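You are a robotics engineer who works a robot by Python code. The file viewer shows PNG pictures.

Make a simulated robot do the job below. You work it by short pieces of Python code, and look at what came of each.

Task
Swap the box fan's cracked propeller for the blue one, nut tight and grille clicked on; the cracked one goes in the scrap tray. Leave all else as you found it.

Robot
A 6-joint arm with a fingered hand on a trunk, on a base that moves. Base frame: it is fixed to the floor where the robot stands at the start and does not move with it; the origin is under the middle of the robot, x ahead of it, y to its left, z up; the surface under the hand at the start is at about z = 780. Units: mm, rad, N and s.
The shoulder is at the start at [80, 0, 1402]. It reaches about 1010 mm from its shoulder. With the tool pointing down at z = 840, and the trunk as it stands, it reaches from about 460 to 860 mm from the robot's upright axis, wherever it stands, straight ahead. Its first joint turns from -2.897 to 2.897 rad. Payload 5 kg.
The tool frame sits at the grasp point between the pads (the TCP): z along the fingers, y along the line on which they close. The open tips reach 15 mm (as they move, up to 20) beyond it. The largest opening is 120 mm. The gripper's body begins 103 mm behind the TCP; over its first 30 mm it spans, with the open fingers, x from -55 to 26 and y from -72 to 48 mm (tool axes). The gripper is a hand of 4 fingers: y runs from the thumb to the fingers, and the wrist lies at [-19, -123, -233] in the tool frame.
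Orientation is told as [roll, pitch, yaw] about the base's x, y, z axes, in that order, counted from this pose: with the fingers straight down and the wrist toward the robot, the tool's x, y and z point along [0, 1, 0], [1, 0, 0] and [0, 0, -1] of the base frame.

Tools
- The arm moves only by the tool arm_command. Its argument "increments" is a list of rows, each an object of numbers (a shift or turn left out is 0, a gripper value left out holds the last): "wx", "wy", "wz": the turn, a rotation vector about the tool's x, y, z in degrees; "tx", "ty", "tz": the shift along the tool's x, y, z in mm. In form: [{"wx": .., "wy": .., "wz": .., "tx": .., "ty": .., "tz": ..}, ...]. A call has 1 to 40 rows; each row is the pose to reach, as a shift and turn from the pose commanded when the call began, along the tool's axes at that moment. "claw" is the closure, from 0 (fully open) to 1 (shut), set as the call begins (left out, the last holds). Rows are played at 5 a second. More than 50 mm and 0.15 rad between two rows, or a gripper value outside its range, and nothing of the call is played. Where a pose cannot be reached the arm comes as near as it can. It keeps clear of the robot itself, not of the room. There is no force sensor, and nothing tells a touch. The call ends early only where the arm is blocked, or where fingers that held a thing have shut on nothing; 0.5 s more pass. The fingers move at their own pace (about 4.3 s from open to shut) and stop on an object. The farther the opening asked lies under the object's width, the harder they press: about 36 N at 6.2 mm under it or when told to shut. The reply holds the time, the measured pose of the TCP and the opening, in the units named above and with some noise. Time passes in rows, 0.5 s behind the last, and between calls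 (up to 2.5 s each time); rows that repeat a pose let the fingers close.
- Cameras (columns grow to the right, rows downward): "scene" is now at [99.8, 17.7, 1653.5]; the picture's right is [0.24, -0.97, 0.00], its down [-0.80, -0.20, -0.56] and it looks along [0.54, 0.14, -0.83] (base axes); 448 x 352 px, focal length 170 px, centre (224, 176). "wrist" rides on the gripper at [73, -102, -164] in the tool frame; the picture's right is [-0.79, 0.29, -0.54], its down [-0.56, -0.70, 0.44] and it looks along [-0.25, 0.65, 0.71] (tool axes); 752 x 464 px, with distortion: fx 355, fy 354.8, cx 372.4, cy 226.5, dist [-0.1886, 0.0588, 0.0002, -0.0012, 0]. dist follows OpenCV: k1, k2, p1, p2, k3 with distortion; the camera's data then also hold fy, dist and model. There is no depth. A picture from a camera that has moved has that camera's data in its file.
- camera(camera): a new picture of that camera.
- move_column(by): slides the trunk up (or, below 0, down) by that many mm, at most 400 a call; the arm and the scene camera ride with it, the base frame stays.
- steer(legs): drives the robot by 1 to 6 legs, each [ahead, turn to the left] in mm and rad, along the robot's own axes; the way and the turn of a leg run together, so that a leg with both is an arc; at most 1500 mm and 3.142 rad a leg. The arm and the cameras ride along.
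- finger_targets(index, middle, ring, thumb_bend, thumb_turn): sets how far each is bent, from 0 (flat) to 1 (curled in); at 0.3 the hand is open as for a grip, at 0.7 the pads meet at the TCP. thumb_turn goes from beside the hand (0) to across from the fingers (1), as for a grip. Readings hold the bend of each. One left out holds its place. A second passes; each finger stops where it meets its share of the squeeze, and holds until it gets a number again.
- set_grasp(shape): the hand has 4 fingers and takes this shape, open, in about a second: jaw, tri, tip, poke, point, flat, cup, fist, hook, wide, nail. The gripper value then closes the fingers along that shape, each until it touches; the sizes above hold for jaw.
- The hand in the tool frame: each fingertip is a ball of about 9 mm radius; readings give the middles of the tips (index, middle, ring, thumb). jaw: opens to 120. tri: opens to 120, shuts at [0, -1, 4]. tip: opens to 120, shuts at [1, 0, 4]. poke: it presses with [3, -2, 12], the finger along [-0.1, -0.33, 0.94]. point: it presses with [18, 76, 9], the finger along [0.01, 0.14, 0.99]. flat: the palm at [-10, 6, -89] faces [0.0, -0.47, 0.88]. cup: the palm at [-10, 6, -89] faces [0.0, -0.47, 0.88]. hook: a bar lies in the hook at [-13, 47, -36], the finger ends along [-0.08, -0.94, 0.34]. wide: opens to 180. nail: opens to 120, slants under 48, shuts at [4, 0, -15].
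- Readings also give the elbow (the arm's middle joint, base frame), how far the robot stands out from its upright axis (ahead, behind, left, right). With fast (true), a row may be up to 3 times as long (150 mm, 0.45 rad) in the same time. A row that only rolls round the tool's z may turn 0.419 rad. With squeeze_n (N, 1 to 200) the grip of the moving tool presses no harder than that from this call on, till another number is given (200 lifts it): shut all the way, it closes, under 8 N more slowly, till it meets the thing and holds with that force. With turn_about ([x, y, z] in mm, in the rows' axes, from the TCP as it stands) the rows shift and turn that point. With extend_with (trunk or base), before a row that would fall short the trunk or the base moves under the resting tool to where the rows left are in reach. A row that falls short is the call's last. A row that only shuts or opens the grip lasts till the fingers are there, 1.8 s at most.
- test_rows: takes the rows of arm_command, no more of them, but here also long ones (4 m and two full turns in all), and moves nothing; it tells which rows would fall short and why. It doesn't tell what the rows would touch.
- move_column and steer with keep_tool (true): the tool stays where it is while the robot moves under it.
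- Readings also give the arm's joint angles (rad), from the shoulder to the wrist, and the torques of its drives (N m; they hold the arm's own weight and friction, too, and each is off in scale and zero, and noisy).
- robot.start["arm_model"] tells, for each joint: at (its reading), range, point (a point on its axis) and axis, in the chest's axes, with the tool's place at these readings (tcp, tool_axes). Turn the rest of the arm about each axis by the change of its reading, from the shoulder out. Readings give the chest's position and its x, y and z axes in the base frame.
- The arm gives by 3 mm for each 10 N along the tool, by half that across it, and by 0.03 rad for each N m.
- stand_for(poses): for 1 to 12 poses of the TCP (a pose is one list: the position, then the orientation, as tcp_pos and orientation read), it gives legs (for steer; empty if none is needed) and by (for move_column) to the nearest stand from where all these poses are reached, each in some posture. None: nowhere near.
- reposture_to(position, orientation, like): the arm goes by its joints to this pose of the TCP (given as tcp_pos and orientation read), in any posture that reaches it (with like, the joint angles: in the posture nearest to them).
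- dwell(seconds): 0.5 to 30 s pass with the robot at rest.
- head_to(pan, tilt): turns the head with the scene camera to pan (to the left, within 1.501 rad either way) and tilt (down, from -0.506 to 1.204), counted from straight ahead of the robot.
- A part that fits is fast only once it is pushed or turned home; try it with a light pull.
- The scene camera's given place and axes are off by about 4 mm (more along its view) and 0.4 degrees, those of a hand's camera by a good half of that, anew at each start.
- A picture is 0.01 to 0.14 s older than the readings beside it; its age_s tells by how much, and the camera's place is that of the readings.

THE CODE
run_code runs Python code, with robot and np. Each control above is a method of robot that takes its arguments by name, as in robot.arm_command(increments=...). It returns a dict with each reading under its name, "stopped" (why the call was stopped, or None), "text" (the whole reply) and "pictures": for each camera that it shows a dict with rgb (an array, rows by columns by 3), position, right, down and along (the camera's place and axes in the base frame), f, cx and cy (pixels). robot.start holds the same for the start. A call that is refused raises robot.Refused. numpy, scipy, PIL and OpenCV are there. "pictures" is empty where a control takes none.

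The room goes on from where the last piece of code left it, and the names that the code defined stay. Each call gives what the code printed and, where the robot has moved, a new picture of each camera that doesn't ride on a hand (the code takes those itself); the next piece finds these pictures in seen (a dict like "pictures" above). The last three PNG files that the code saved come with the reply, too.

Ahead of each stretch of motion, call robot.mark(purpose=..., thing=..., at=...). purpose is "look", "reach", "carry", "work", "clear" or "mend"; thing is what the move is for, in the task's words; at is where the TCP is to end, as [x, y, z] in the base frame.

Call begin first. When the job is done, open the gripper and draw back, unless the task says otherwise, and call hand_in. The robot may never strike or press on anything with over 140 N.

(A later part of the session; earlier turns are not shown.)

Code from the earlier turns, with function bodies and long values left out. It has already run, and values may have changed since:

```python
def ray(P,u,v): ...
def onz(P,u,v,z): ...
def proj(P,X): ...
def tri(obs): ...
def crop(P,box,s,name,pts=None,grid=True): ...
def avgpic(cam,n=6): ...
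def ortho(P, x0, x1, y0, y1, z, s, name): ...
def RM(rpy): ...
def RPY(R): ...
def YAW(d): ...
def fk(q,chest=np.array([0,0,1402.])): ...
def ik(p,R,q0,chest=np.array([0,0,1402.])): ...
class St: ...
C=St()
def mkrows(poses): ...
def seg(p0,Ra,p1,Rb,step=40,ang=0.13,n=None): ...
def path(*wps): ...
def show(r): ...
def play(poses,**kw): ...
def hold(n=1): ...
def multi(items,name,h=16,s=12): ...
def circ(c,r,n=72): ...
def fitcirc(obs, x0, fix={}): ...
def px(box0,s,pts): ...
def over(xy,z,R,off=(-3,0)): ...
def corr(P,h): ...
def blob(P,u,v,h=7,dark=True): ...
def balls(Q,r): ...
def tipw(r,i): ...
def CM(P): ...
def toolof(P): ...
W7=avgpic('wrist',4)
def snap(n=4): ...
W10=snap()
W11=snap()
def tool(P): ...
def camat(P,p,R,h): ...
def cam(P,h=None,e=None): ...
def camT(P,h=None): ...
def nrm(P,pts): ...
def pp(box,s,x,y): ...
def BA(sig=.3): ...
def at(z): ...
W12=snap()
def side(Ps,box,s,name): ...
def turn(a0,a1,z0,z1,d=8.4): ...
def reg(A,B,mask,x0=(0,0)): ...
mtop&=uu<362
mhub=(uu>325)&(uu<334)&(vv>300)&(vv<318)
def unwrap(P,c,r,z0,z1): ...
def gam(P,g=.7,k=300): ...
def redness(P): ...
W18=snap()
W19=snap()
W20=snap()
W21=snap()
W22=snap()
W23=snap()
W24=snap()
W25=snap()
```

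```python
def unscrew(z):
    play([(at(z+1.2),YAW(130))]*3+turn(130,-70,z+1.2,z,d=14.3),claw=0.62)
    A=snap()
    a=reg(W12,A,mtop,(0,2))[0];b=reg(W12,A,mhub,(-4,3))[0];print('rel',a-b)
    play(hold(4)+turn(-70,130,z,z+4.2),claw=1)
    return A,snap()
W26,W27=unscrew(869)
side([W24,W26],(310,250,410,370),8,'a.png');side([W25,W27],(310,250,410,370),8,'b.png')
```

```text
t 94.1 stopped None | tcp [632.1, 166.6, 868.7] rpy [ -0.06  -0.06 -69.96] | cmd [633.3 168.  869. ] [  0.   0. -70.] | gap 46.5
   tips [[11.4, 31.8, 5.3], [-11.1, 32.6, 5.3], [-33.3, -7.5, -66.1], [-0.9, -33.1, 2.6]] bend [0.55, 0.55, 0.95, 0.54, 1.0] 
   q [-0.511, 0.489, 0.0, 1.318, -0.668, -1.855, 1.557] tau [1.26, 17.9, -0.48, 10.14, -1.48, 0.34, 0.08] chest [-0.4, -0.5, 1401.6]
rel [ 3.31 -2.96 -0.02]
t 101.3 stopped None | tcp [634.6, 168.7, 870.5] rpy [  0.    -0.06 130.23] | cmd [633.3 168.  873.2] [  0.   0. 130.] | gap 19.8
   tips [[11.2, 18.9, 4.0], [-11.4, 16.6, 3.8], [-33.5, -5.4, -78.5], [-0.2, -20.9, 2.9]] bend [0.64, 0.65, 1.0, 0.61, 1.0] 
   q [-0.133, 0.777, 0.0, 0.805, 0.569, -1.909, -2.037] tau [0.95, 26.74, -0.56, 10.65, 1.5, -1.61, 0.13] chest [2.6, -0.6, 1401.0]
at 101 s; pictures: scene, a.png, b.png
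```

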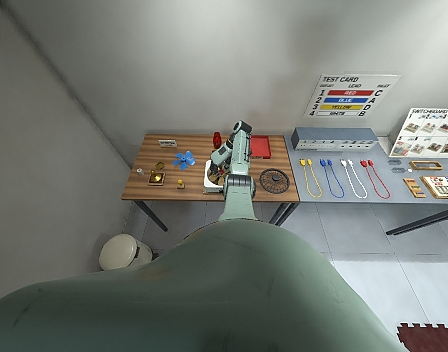

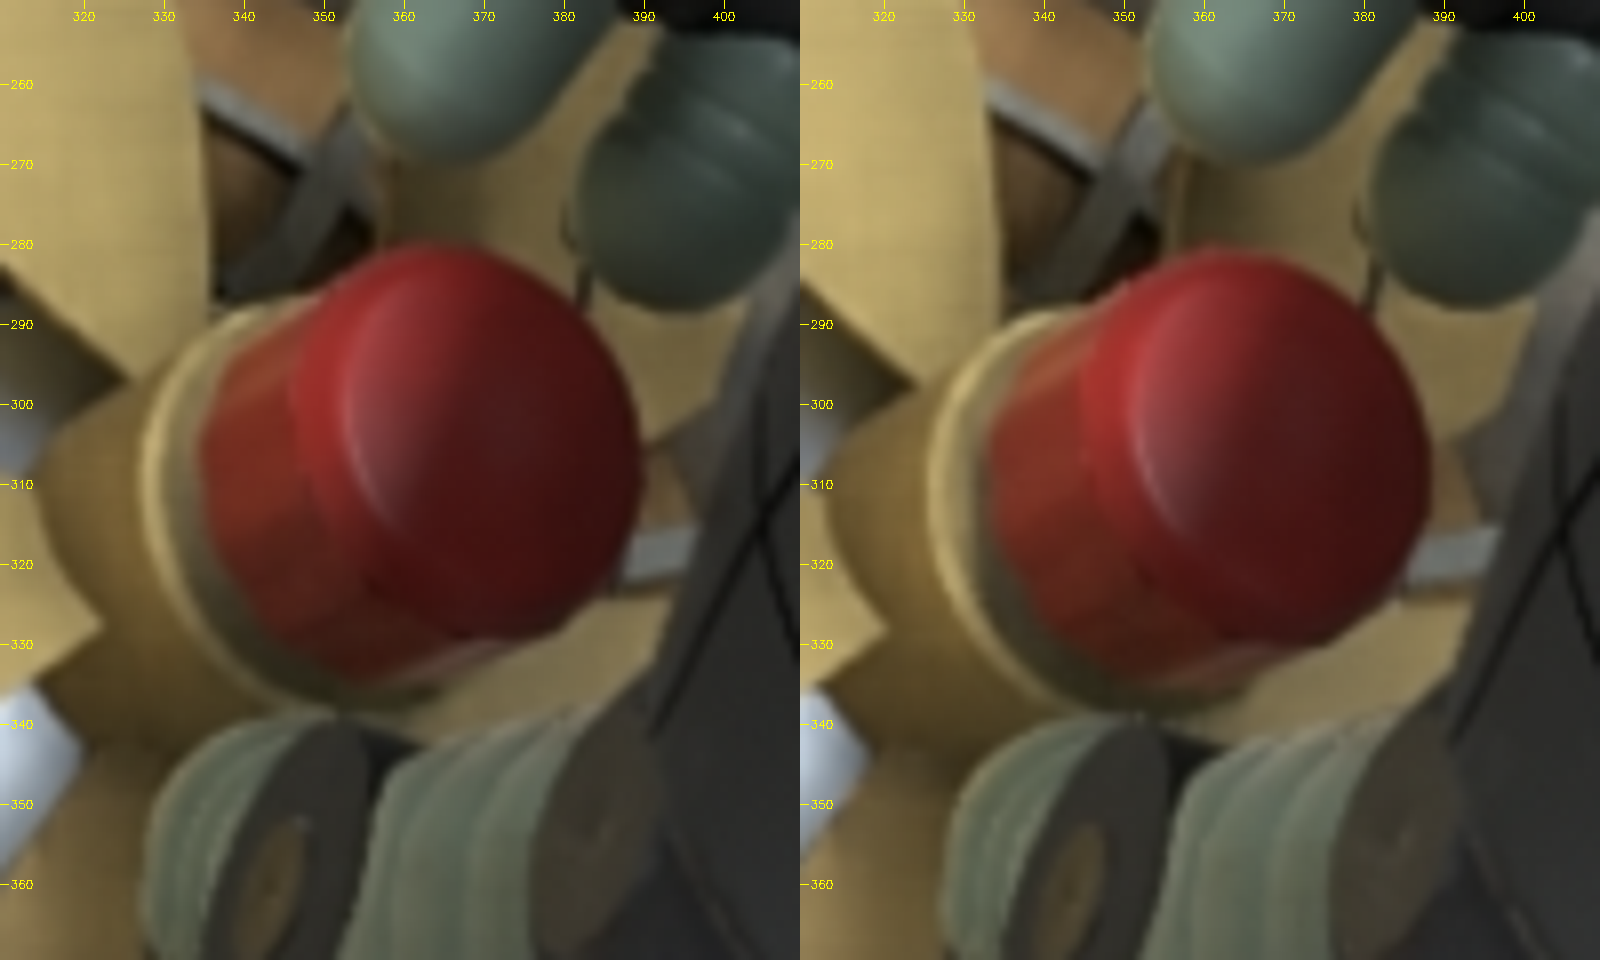

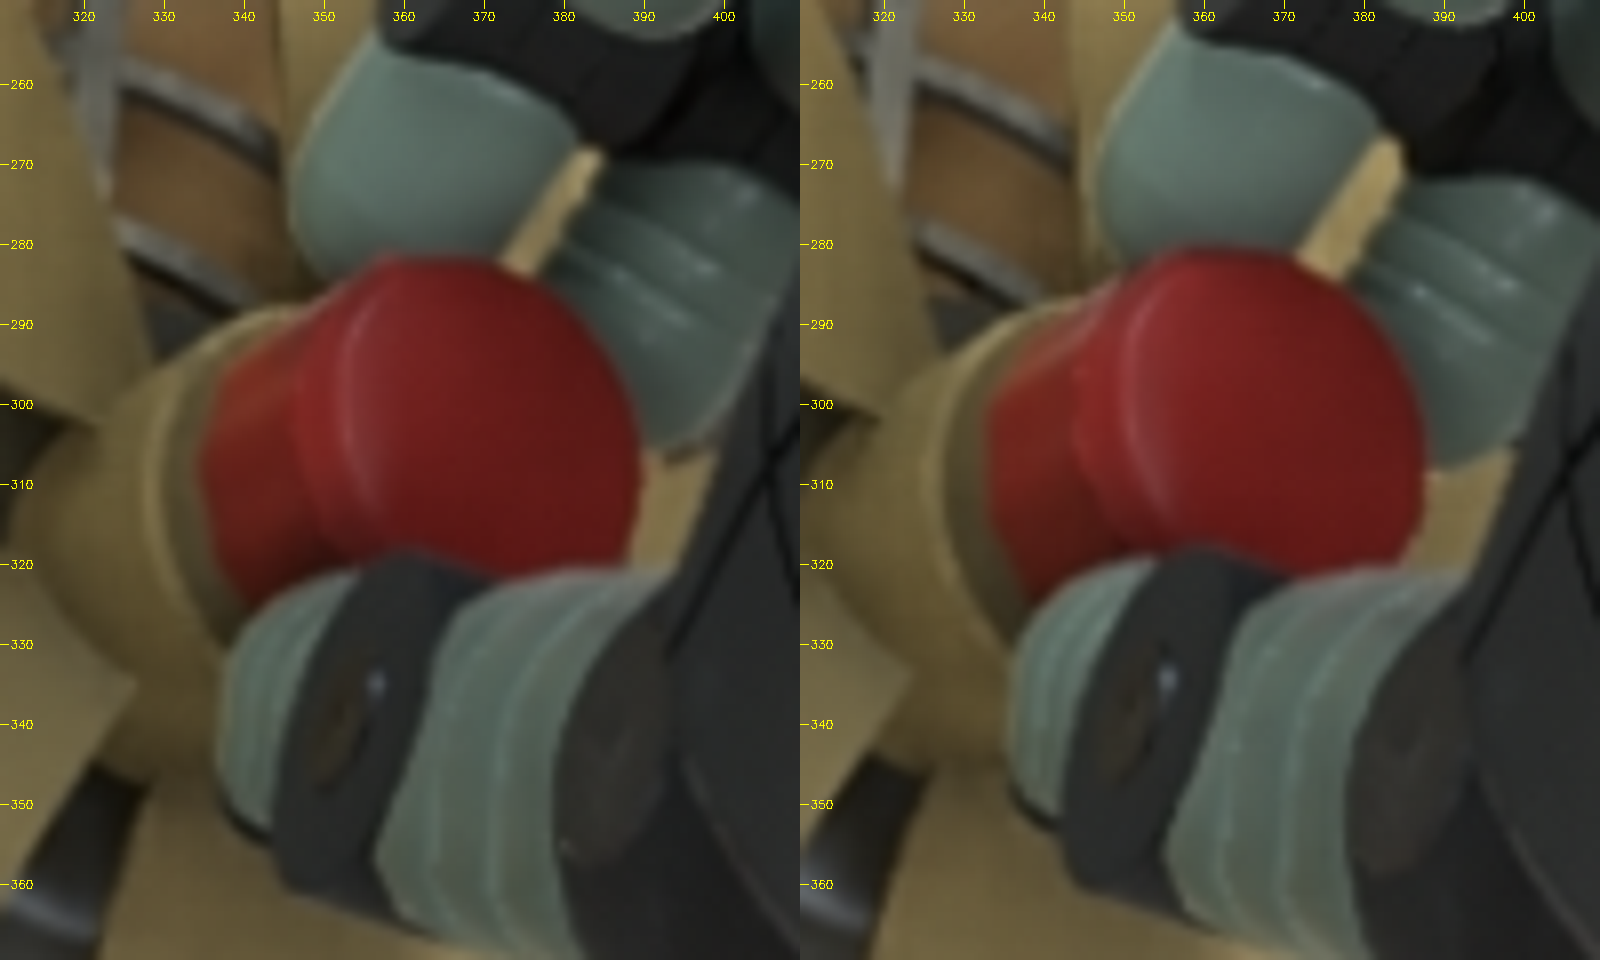

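```python
W28,W29=unscrew(869.7)
side([W26,W28],(310,250,410,370),8,'a.png');side([W27,W29],(310,250,410,370),8,'b.png')
```

```text
t 105.2 stopped None | tcp [633.3, 168.5, 868.9] rpy [  0.4   -0.11 -70.19] | cmd [633.3 168.  869.7] [  0.   0. -70.] | gap 47.0
   tips [[10.8, 31.0, 4.5], [-10.9, 31.5, 5.1], [-33.0, -8.0, -65.5], [0.0, -32.7, 3.7]] bend [0.55, 0.55, 0.95, 0.54, 1.0] 
   q [-0.511, 0.485, 0.0, 1.319, -0.668, -1.854, 1.564] tau [0.56, 18.49, -0.33, 9.83, -1.22, 0.22, -0.21] chest [1.0, 0.5, 1402.3]
rel [ 4.   -2.69  0.01]
t 112.5 stopped None | tcp [632.7, 168.3, 873.2] rpy [  0.    -0.17 130.35] | cmd [633.3 168.  873.9] [  0.   0. 130.] | gap 18.0
   tips [[10.3, 17.2, 4.9], [-11.3, 16.8, 5.8], [-34.4, -4.9, -78.1], [-0.2, -22.0, 3.0]] bend [0.64, 0.65, 1.0, 0.62, 1.0] 
   q [-0.133, 0.775, 0.0, 0.815, 0.571, -1.918, -2.033] tau [1.82, 23.15, -0.09, 8.25, 0.94, -1.07, -0.01] chest [1.3, 0.5, 1402.3]
at 112 s; pictures: scene, a.png, b.png
```

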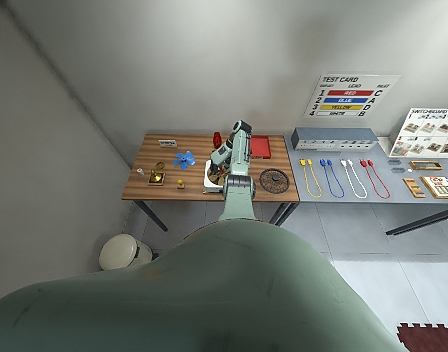

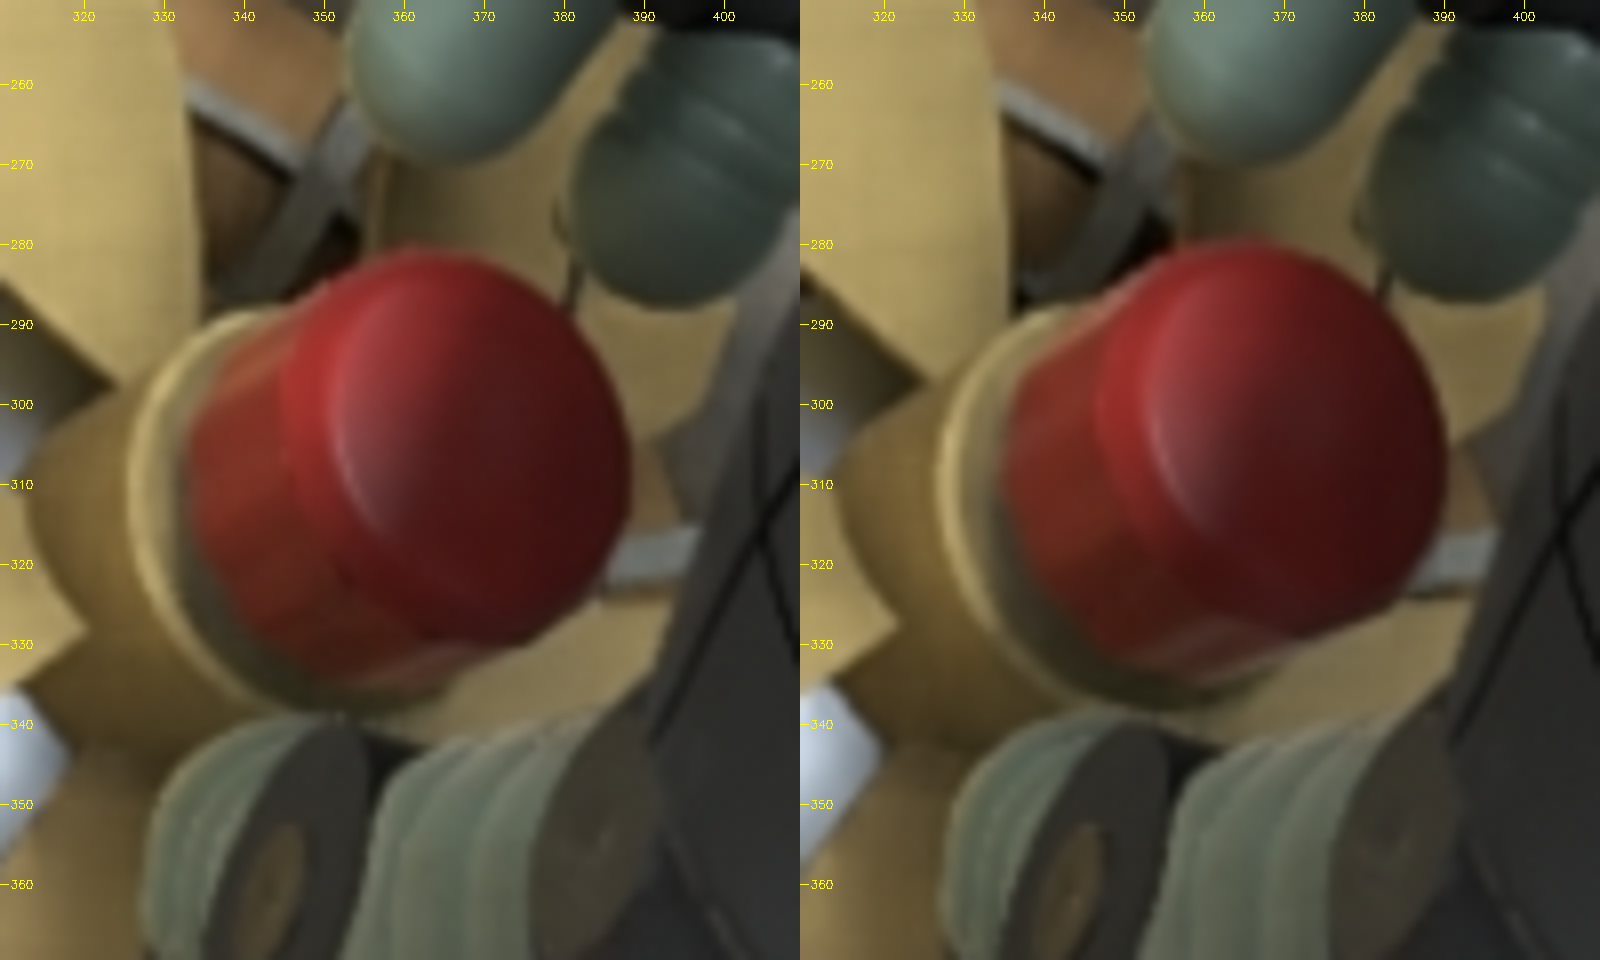

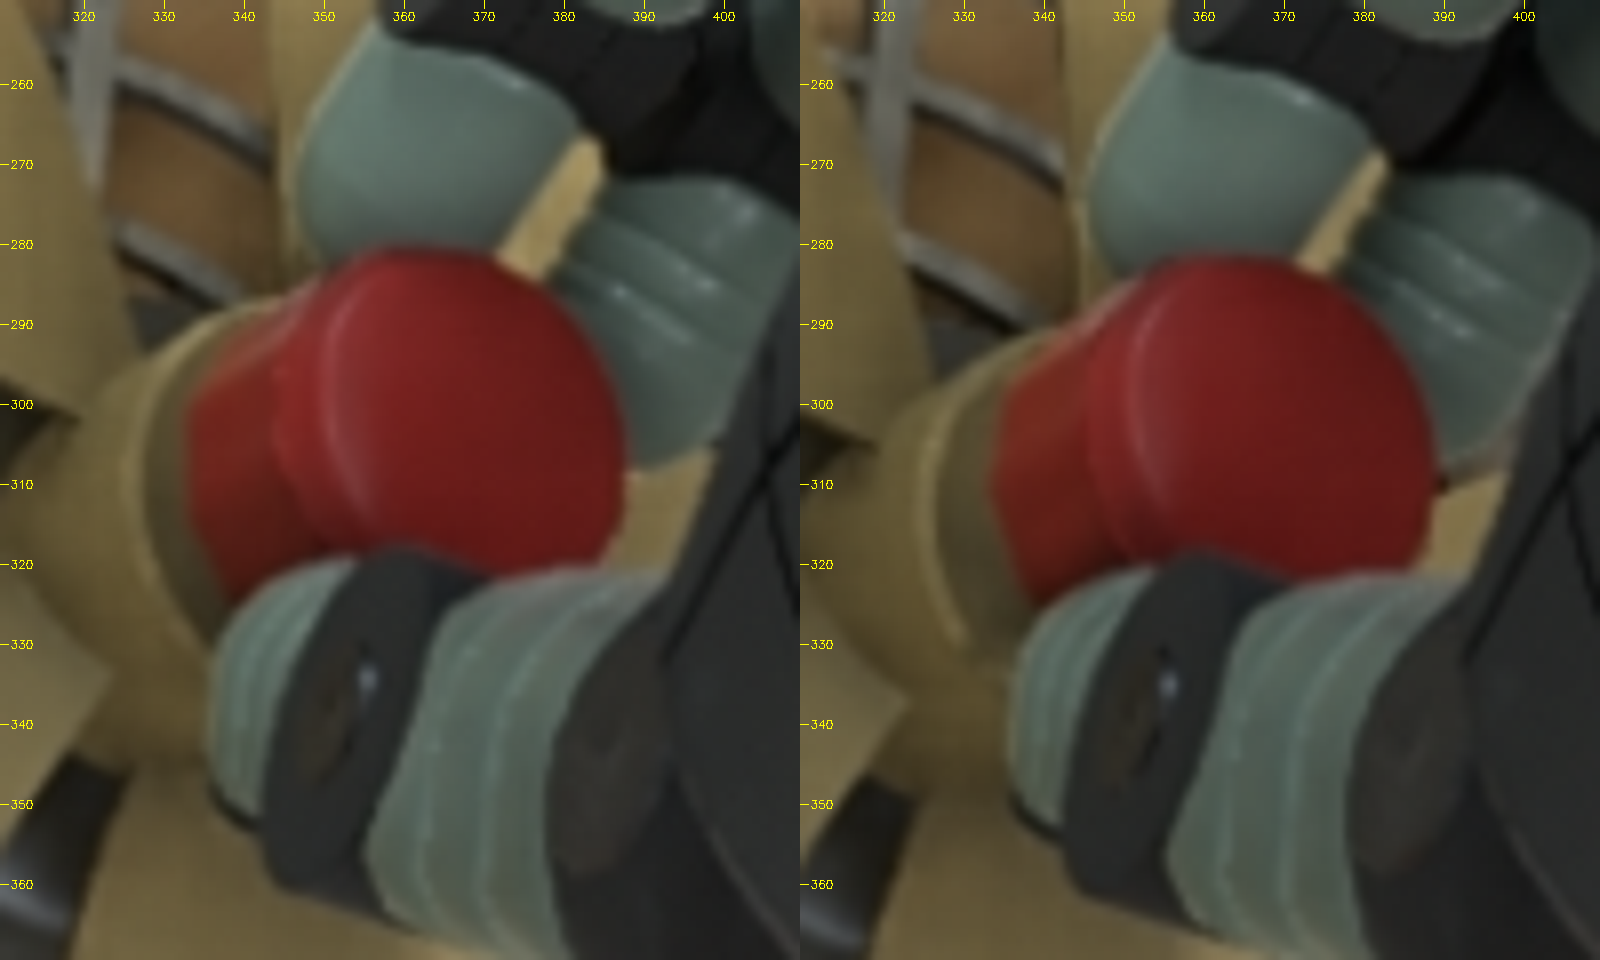

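```python
NUT=np.array([632,0.]);RN=YAW(14)
robot.mark(purpose='carry',thing='nut',at=[632,0,796])
r=play(path((at(881),YAW(130),4),(at(895),YAW(122),7)))
W30=snap()
assert r['tcp_pos'][2]>892 and r['finger_gap']>14
r=play(path(([633,90,900],YAW(65),30),([632,15,885],YAW(28),30),([632,0,850],RN,20),([632,0,806],RN,15)))
W31=snap()
side([W30,W31],(230,200,440,440),4,'a.png')
```

```text
t 113.7 stopped None | tcp [632.5, 168.5, 894.6] rpy [ -0.06   0.   122.04] | cmd [633.3 168.  895. ] [  0.   0. 122.] | gap 18.0
   tips [[10.3, 17.2, 4.9], [-11.3, 16.8, 5.8], [-34.4, -4.9, -78.1], [-0.2, -22.0, 3.0]] bend [0.64, 0.65, 1.0, 0.62, 1.0] 
   q [-0.117, 0.717, 0.0, 0.986, 0.623, -1.941, -1.852] tau [1.69, 23.58, -0.28, 9.27, 0.95, -0.34, -0.09] chest [0.9, 0.3, 1402.3]
t 117.6 stopped None | tcp [632.5, -0.5, 805.7] rpy [ 0.11  0.17 14.09] | cmd [632.   0. 806.] [ 0.  0. 14.] | gap 17.4
   tips [[12.3, 16.4, 5.1], [-11.0, 15.6, 4.3], [-34.4, -4.9, -78.1], [-0.2, -22.0, 3.0]] bend [0.64, 0.65, 1.0, 0.62, 1.0] 
   q [0.112, 0.154, 0.0, 1.627, 0.23, -1.18, -0.379] tau [1.73, 12.49, 0.41, 12.16, 0.22, 1.36, -0.14] chest [0.9, 0.1, 1402.3]
at 118 s; pictures: scene, a.png
```

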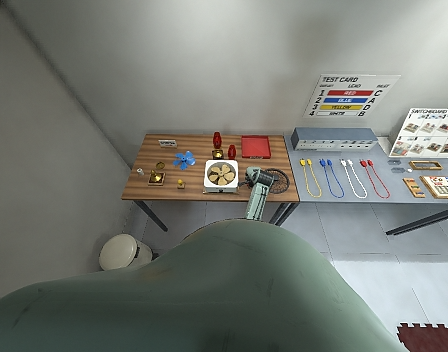

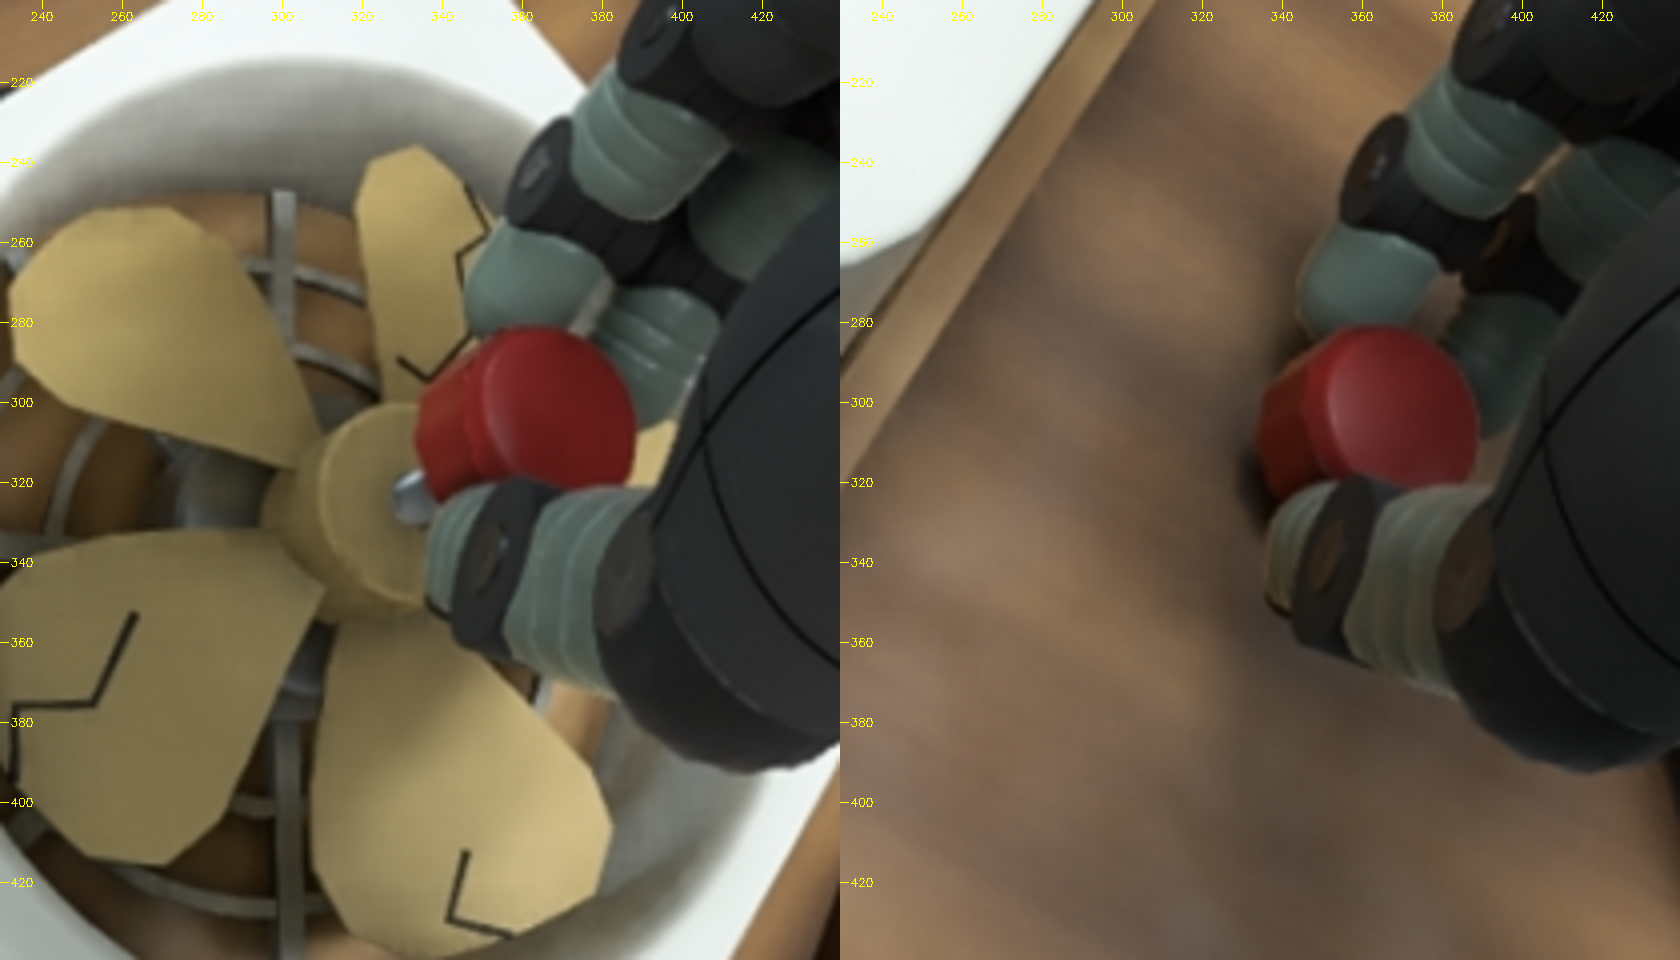

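```python
r=play(path(([632,0,794],RN,4)))
W32=snap()
side([W31,W32],(310,250,410,370),8,'a.png')
```

```text
t 118.5 stopped None | tcp [631.5, -0.4, 795.5] rpy [ 0.11  0.06 14.09] | cmd [632.   0. 794.] [ 0.  0. 14.] | gap 17.4
   tips [[12.3, 16.4, 5.1], [-11.0, 15.6, 4.3], [-34.4, -4.9, -78.1], [-0.2, -22.0, 3.0]] bend [0.64, 0.65, 1.0, 0.62, 1.0] 
   q [0.11, 0.15, 0.0, 1.599, 0.234, -1.148, -0.386] tau [1.53, 10.99, -0.11, 11.62, 0.42, 1.22, -0.08] chest [0.6, 0.1, 1402.3]
at 118 s; pictures: scene, a.png
```

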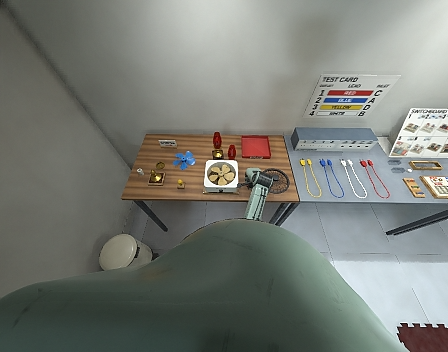

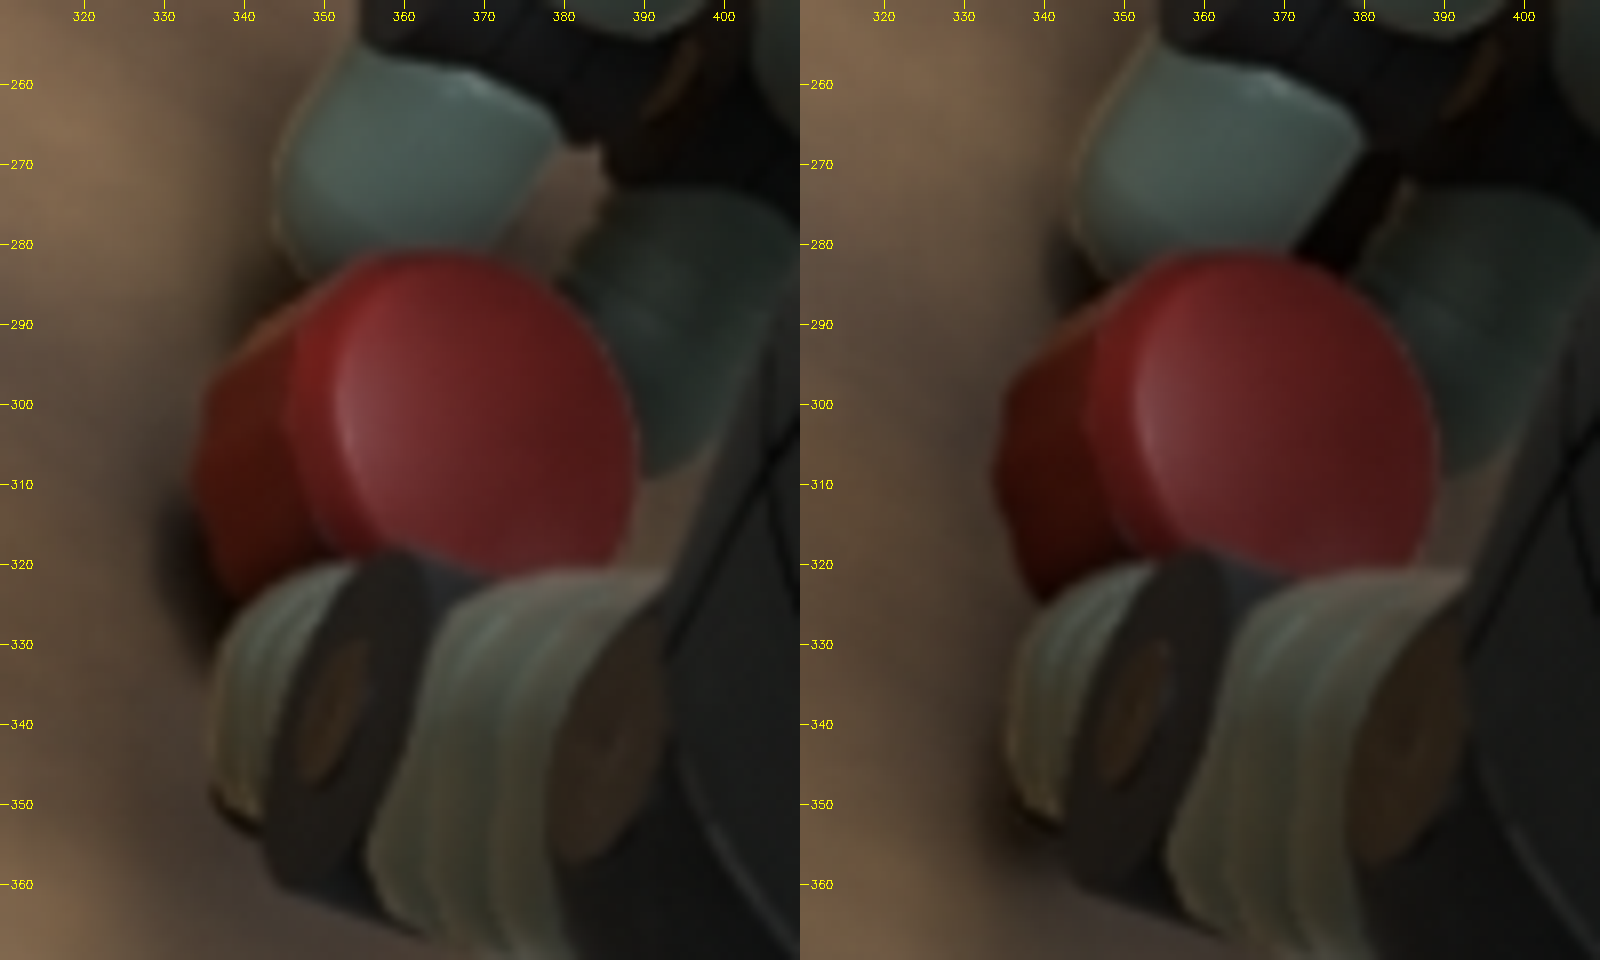

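```python
Q=cam(W7)
for n,(u,v,z) in dict(FLb=(178,66,781),FRb=(355,159,781),FLt=(181,38,806),FRt=(371,145,806),BRt=(388,54,806)).items(): print(n,onz(Q,u,v,z))
print(robot.stand_for(poses=[[952,8,803,0,0,0.1]])['text'])
print(robot.stand_for(poses=[[952,8,803,0,0,0.1],[633,168,865,0,0,-1.1],[633,168,865,0,0,2.2],[715,441,803,0,0,.5]])['text'])
for bx,cz in ((60,1250),(80,1302),(110,1402),(130,1402),(130,1450),(130,1500)):
    ch=np.array([bx,0,cz]);q,e=ik(np.array([950,8,803.]),YAW(8),C.last['joint angles'],ch);print(bx,cz,q,round(e,1))
    for sg in (1,-1):
        q=np.array(C.last['joint angles'])
        for d in range(0,200,10):
            q,e=ik(at(865),YAW(sg*d),q,ch)
            if e>1:break
        print('   fails at',sg*d)
```

```text
FLb [830.8   76.26 781.  ]
FRb [ 871.21 -102.25  781.  ]
FLt [834.77  81.52 806.  ]
FRt [ 872.73 -104.87  806.  ]
BRt [1050.42  -65.07  806.  ]
legs: [[225.0, 0.0]]
by: -100.0
legs: [[0.0, 0.197], [382.4, 0.0], [0.0, -0.197]]
by: 100.0
60 1250 [ 0.04  0.93  0.    0.75  0.13 -1.04 -0.21] 0.0
   fails at 90
   fails at -40
80 1302 [ 0.04  0.85  0.    0.76  0.13 -0.98 -0.22] 0.0
   fails at 100
   fails at -60
110 1402 [ 0.04  0.79  0.    0.57  0.16 -0.73 -0.27] 0.0
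   fails at 120
   fails at -70
130 1402 [ 0.05  0.69  0.    0.77  0.15 -0.83 -0.25] 0.0
   fails at 120
   fails at -70
130 1450 [ 0.05  0.79  0.    0.42  0.2  -0.58 -0.32] 0.0
   fails at 140
   fails at -80
130 1500 [ 0.04  0.83  0.    0.21  0.27 -0.38 -0.39] 23.1
   fails at 160
   fails at -100
at 118 s; pictures: scene
```

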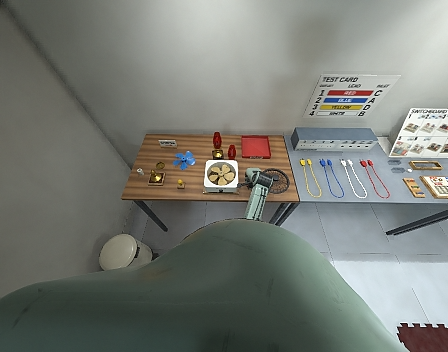

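```python
robot.mark(purpose='clear',thing='nut',at=[632,0,860])
r=play([(np.array([632,0,795.5]),RN)]*4+path(([632,0,806],RN,6),([632,0,830],RN,24)),claw=0.56)
W33=snap()
robot.mark(purpose='reach',thing='cracked propeller',at=at(848).tolist())
r=play(path(([632,10,872],RN,42),([632,50,892],RN,45),([633,140,893],RN,45),(at(885),RN,30)))
W34=snap()
side([W33,W34],(200,200,440,464),3.6,'a.png')
ortho(cam(W34),545,720,80,255,836,6,'b.png')
A,B=cam(W10),cam(W11)
for n,a,b in [('root top',(387,567),(582,823)),('e1',(300,642),(365,1030)),('e2',(256,653),(298,1060)),('e3',(221,632),(210,1012)),('root low',(383,540),(543,740)),('low',(270,516),(272,688))]:
    X,res=tri([(A,*pp((0,0),2,*a)),(B,*pp((180,180),5,*b))]);d=X[:2]-[632.8,167.8];print(n,X,np.hypot(*d).round(1),np.degrees(np.arctan2(d[1],d[0])).round(1),res)
```

```text
t 120.3 stopped None | tcp [631.4, -0.5, 829.2] rpy [ 0.06  0.06 13.98] | cmd [632.   0. 830.] [ 0.  0. 14.] | gap 53.1
   tips [[11.8, 35.3, 5.5], [-11.7, 36.2, 5.2], [-32.8, -8.0, -65.8], [0.1, -37.3, 2.6]] bend [0.53, 0.52, 0.95, 0.51, 1.0] 
   q [0.112, 0.159, 0.0, 1.691, 0.223, -1.244, -0.363] tau [2.31, 14.02, 0.06, 11.13, 0.51, 1.18, -0.04] chest [0.7, 0.1, 1402.3]
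t 122.2 stopped None | tcp [632.3, 168.3, 885.9] rpy [ 0.11  0.17 14.09] | cmd [633.3 168.  885. ] [ 0.  0. 14.] | gap 53.1
   tips [[11.8, 35.3, 5.5], [-11.7, 36.2, 5.2], [-32.8, -8.0, -65.8], [0.1, -37.3, 2.6]] bend [0.53, 0.52, 0.95, 0.51, 1.0] 
   q [-0.265, 0.225, 0.0, 1.768, -0.012, -1.351, 0.019] tau [2.27, 13.7, 0.49, 11.43, 0.07, 1.49, -0.08] chest [-0.1, 0.7, 1402.0]
root top [614.97 173.29 840.72] 18.7 162.9 [[0.1, -0.2], [-0.1, 0.2]]
e1 [577.87 176.69 830.85] 55.6 170.8 [[-1.2, 1.7], [1.1, -1.7]]
e2 [565.85 182.37 842.14] 68.5 167.7 [[-0.2, 0.3], [0.2, -0.3]]
e3 [563.47 194.49 841.22] 74.3 158.9 [[-0.6, 0.8], [0.5, -0.8]]
root low [626.13 183.29 826.47] 16.9 113.3 [[0.1, -0.1], [-0.1, 0.1]]
low [604.48 217.36 824.42] 57.1 119.7 [[-0.4, 0.6], [0.4, -0.6]]
at 122 s; pictures: scene, a.png, b.png
```

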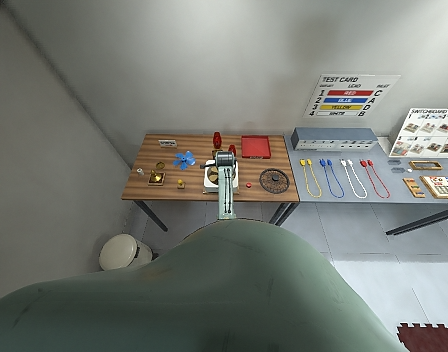

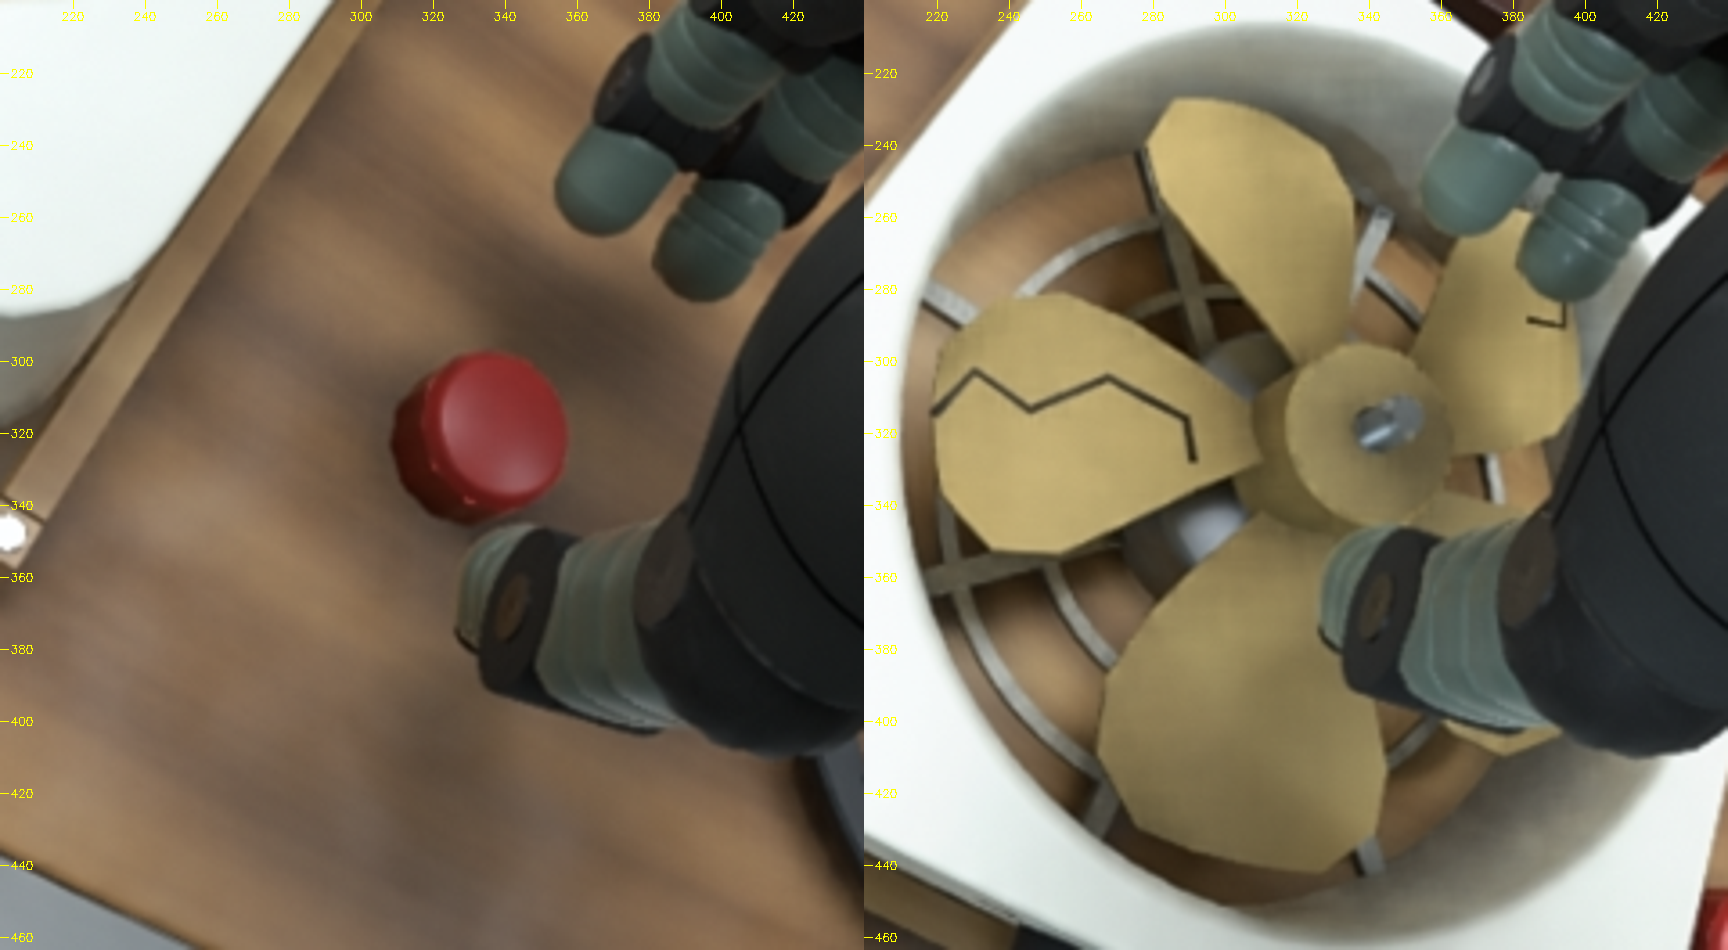

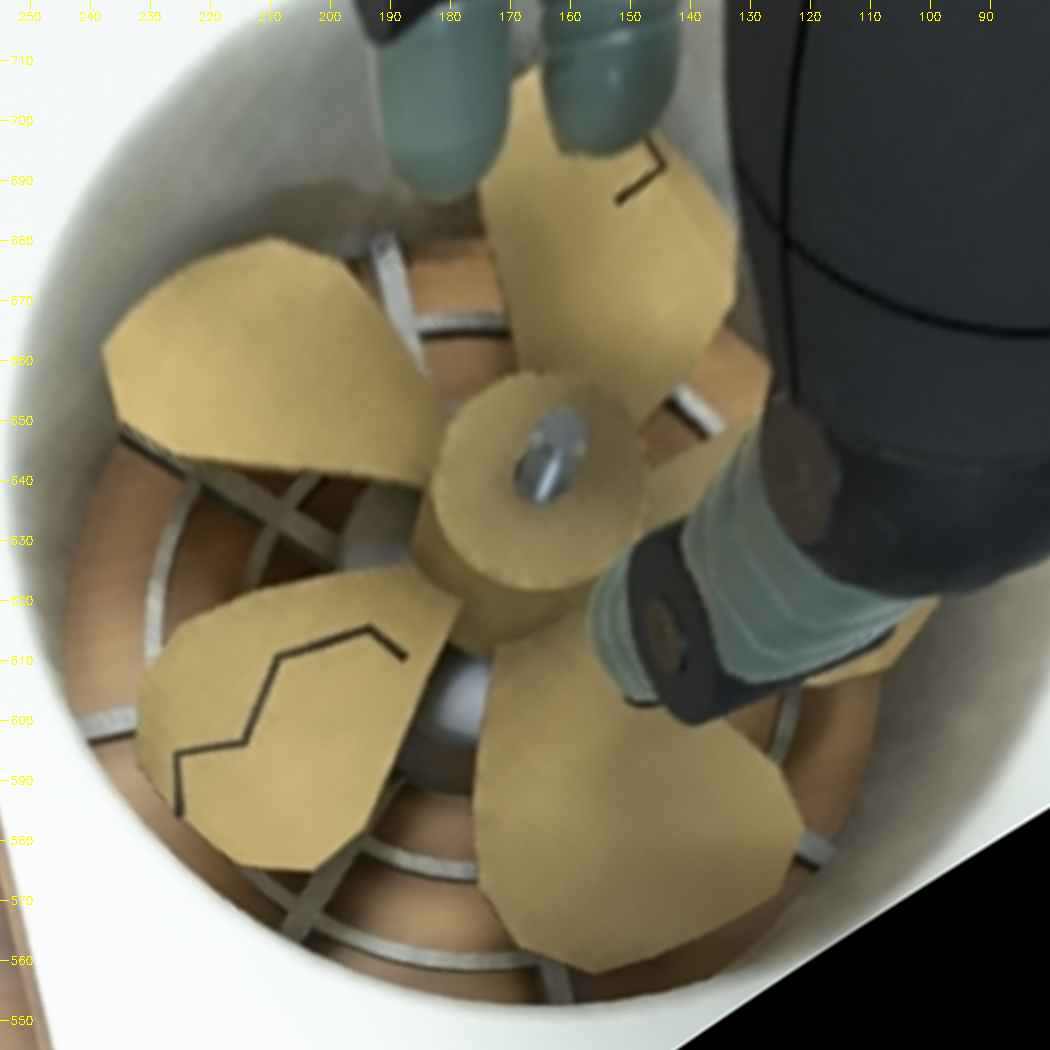

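```python
RP=YAW(-10)
r=play(path((at(864),RP,8),(at(847.5),RP,6)))
W35=snap()
r=play(hold(6),claw=1,squeeze_n=25)
W36=snap()
side([W35,W36],(290,230,430,390),6,'a.png')
```

```text
t 124.1 stopped None | tcp [633.0, 167.4, 851.8] rpy [  0.4   -0.52 -10.08] | cmd [633.3 168.  847.5] [  0.   0. -10.] | gap 52.7
   tips [[11.2, 33.8, 3.5], [-11.7, 36.2, 5.2], [-32.8, -8.0, -65.8], [0.1, -37.3, 2.6]] bend [0.53, 0.52, 0.95, 0.51, 1.0] 
   q [-0.377, 0.216, 0.0, 1.676, -0.332, -1.325, 0.543] tau [0.71, 9.34, -0.29, 8.18, -0.2, 0.29, -0.15] chest [-1.8, -0.8, 1401.7]
t 127.3 stopped None | tcp [633.0, 168.8, 847.1] rpy [  0.06   0.11 -10.03] | cmd [633.3 168.  847.5] [  0.   0. -10.] | gap 23.2
   tips [[11.4, 18.5, 5.9], [-12.5, 19.4, 4.1], [-32.5, -6.4, -77.1], [0.4, -22.6, 2.6]] bend [0.63, 0.63, 1.0, 0.6, 1.0] 
   q [-0.377, 0.218, 0.0, 1.665, -0.328, -1.326, 0.541] tau [0.91, 12.19, -0.09, 10.14, -0.95, 0.35, -0.16] chest [0.3, 0.3, 1403.0]
at 127 s; pictures: scene, a.png
```

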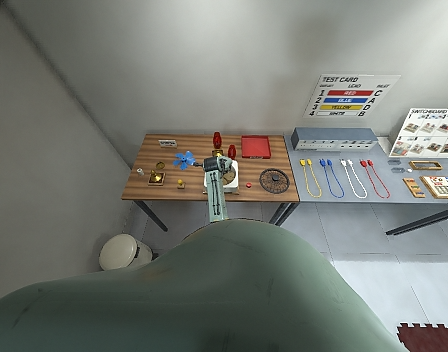

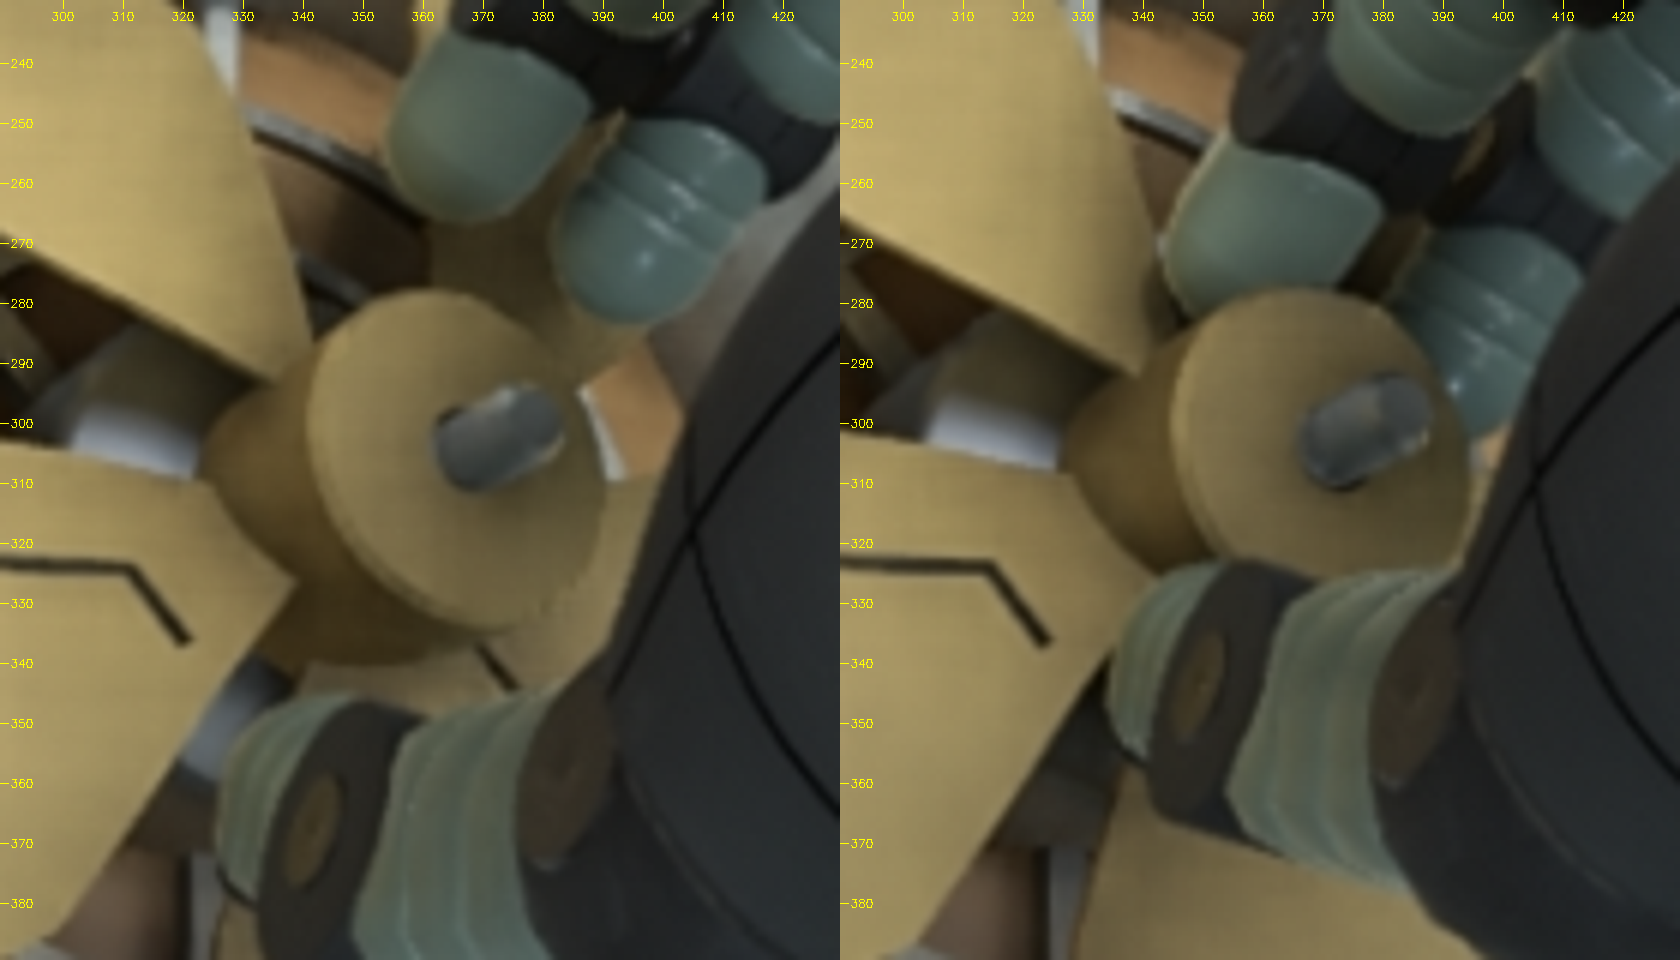

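```python
robot.mark(purpose='work',thing='cracked propeller',at=at(898).tolist())
r=play(path((at(883),RP,5),(at(898),RP,8)))
W37=snap()
side([W36,W37],(200,200,440,464),3.6,'a.png')
```

```text
t 129.8 stopped None | tcp [632.0, 168.0, 898.7] rpy [  0.06   0.17 -10.03] | cmd [633.3 168.  898. ] [  0.   0. -10.] | gap 23.7
   tips [[11.2, 18.1, 5.0], [-12.5, 19.4, 4.1], [-32.8, -5.5, -78.1], [-0.4, -24.4, 2.8]] bend [0.63, 0.63, 1.0, 0.6, 1.0] 
   q [-0.377, 0.25, 0.0, 1.773, -0.321, -1.461, 0.494] tau [2.41, 15.95, -0.3, 10.54, -0.74, 1.31, -0.13] chest [0.3, 0.2, 1403.0]
at 130 s; pictures: scene, a.png
```

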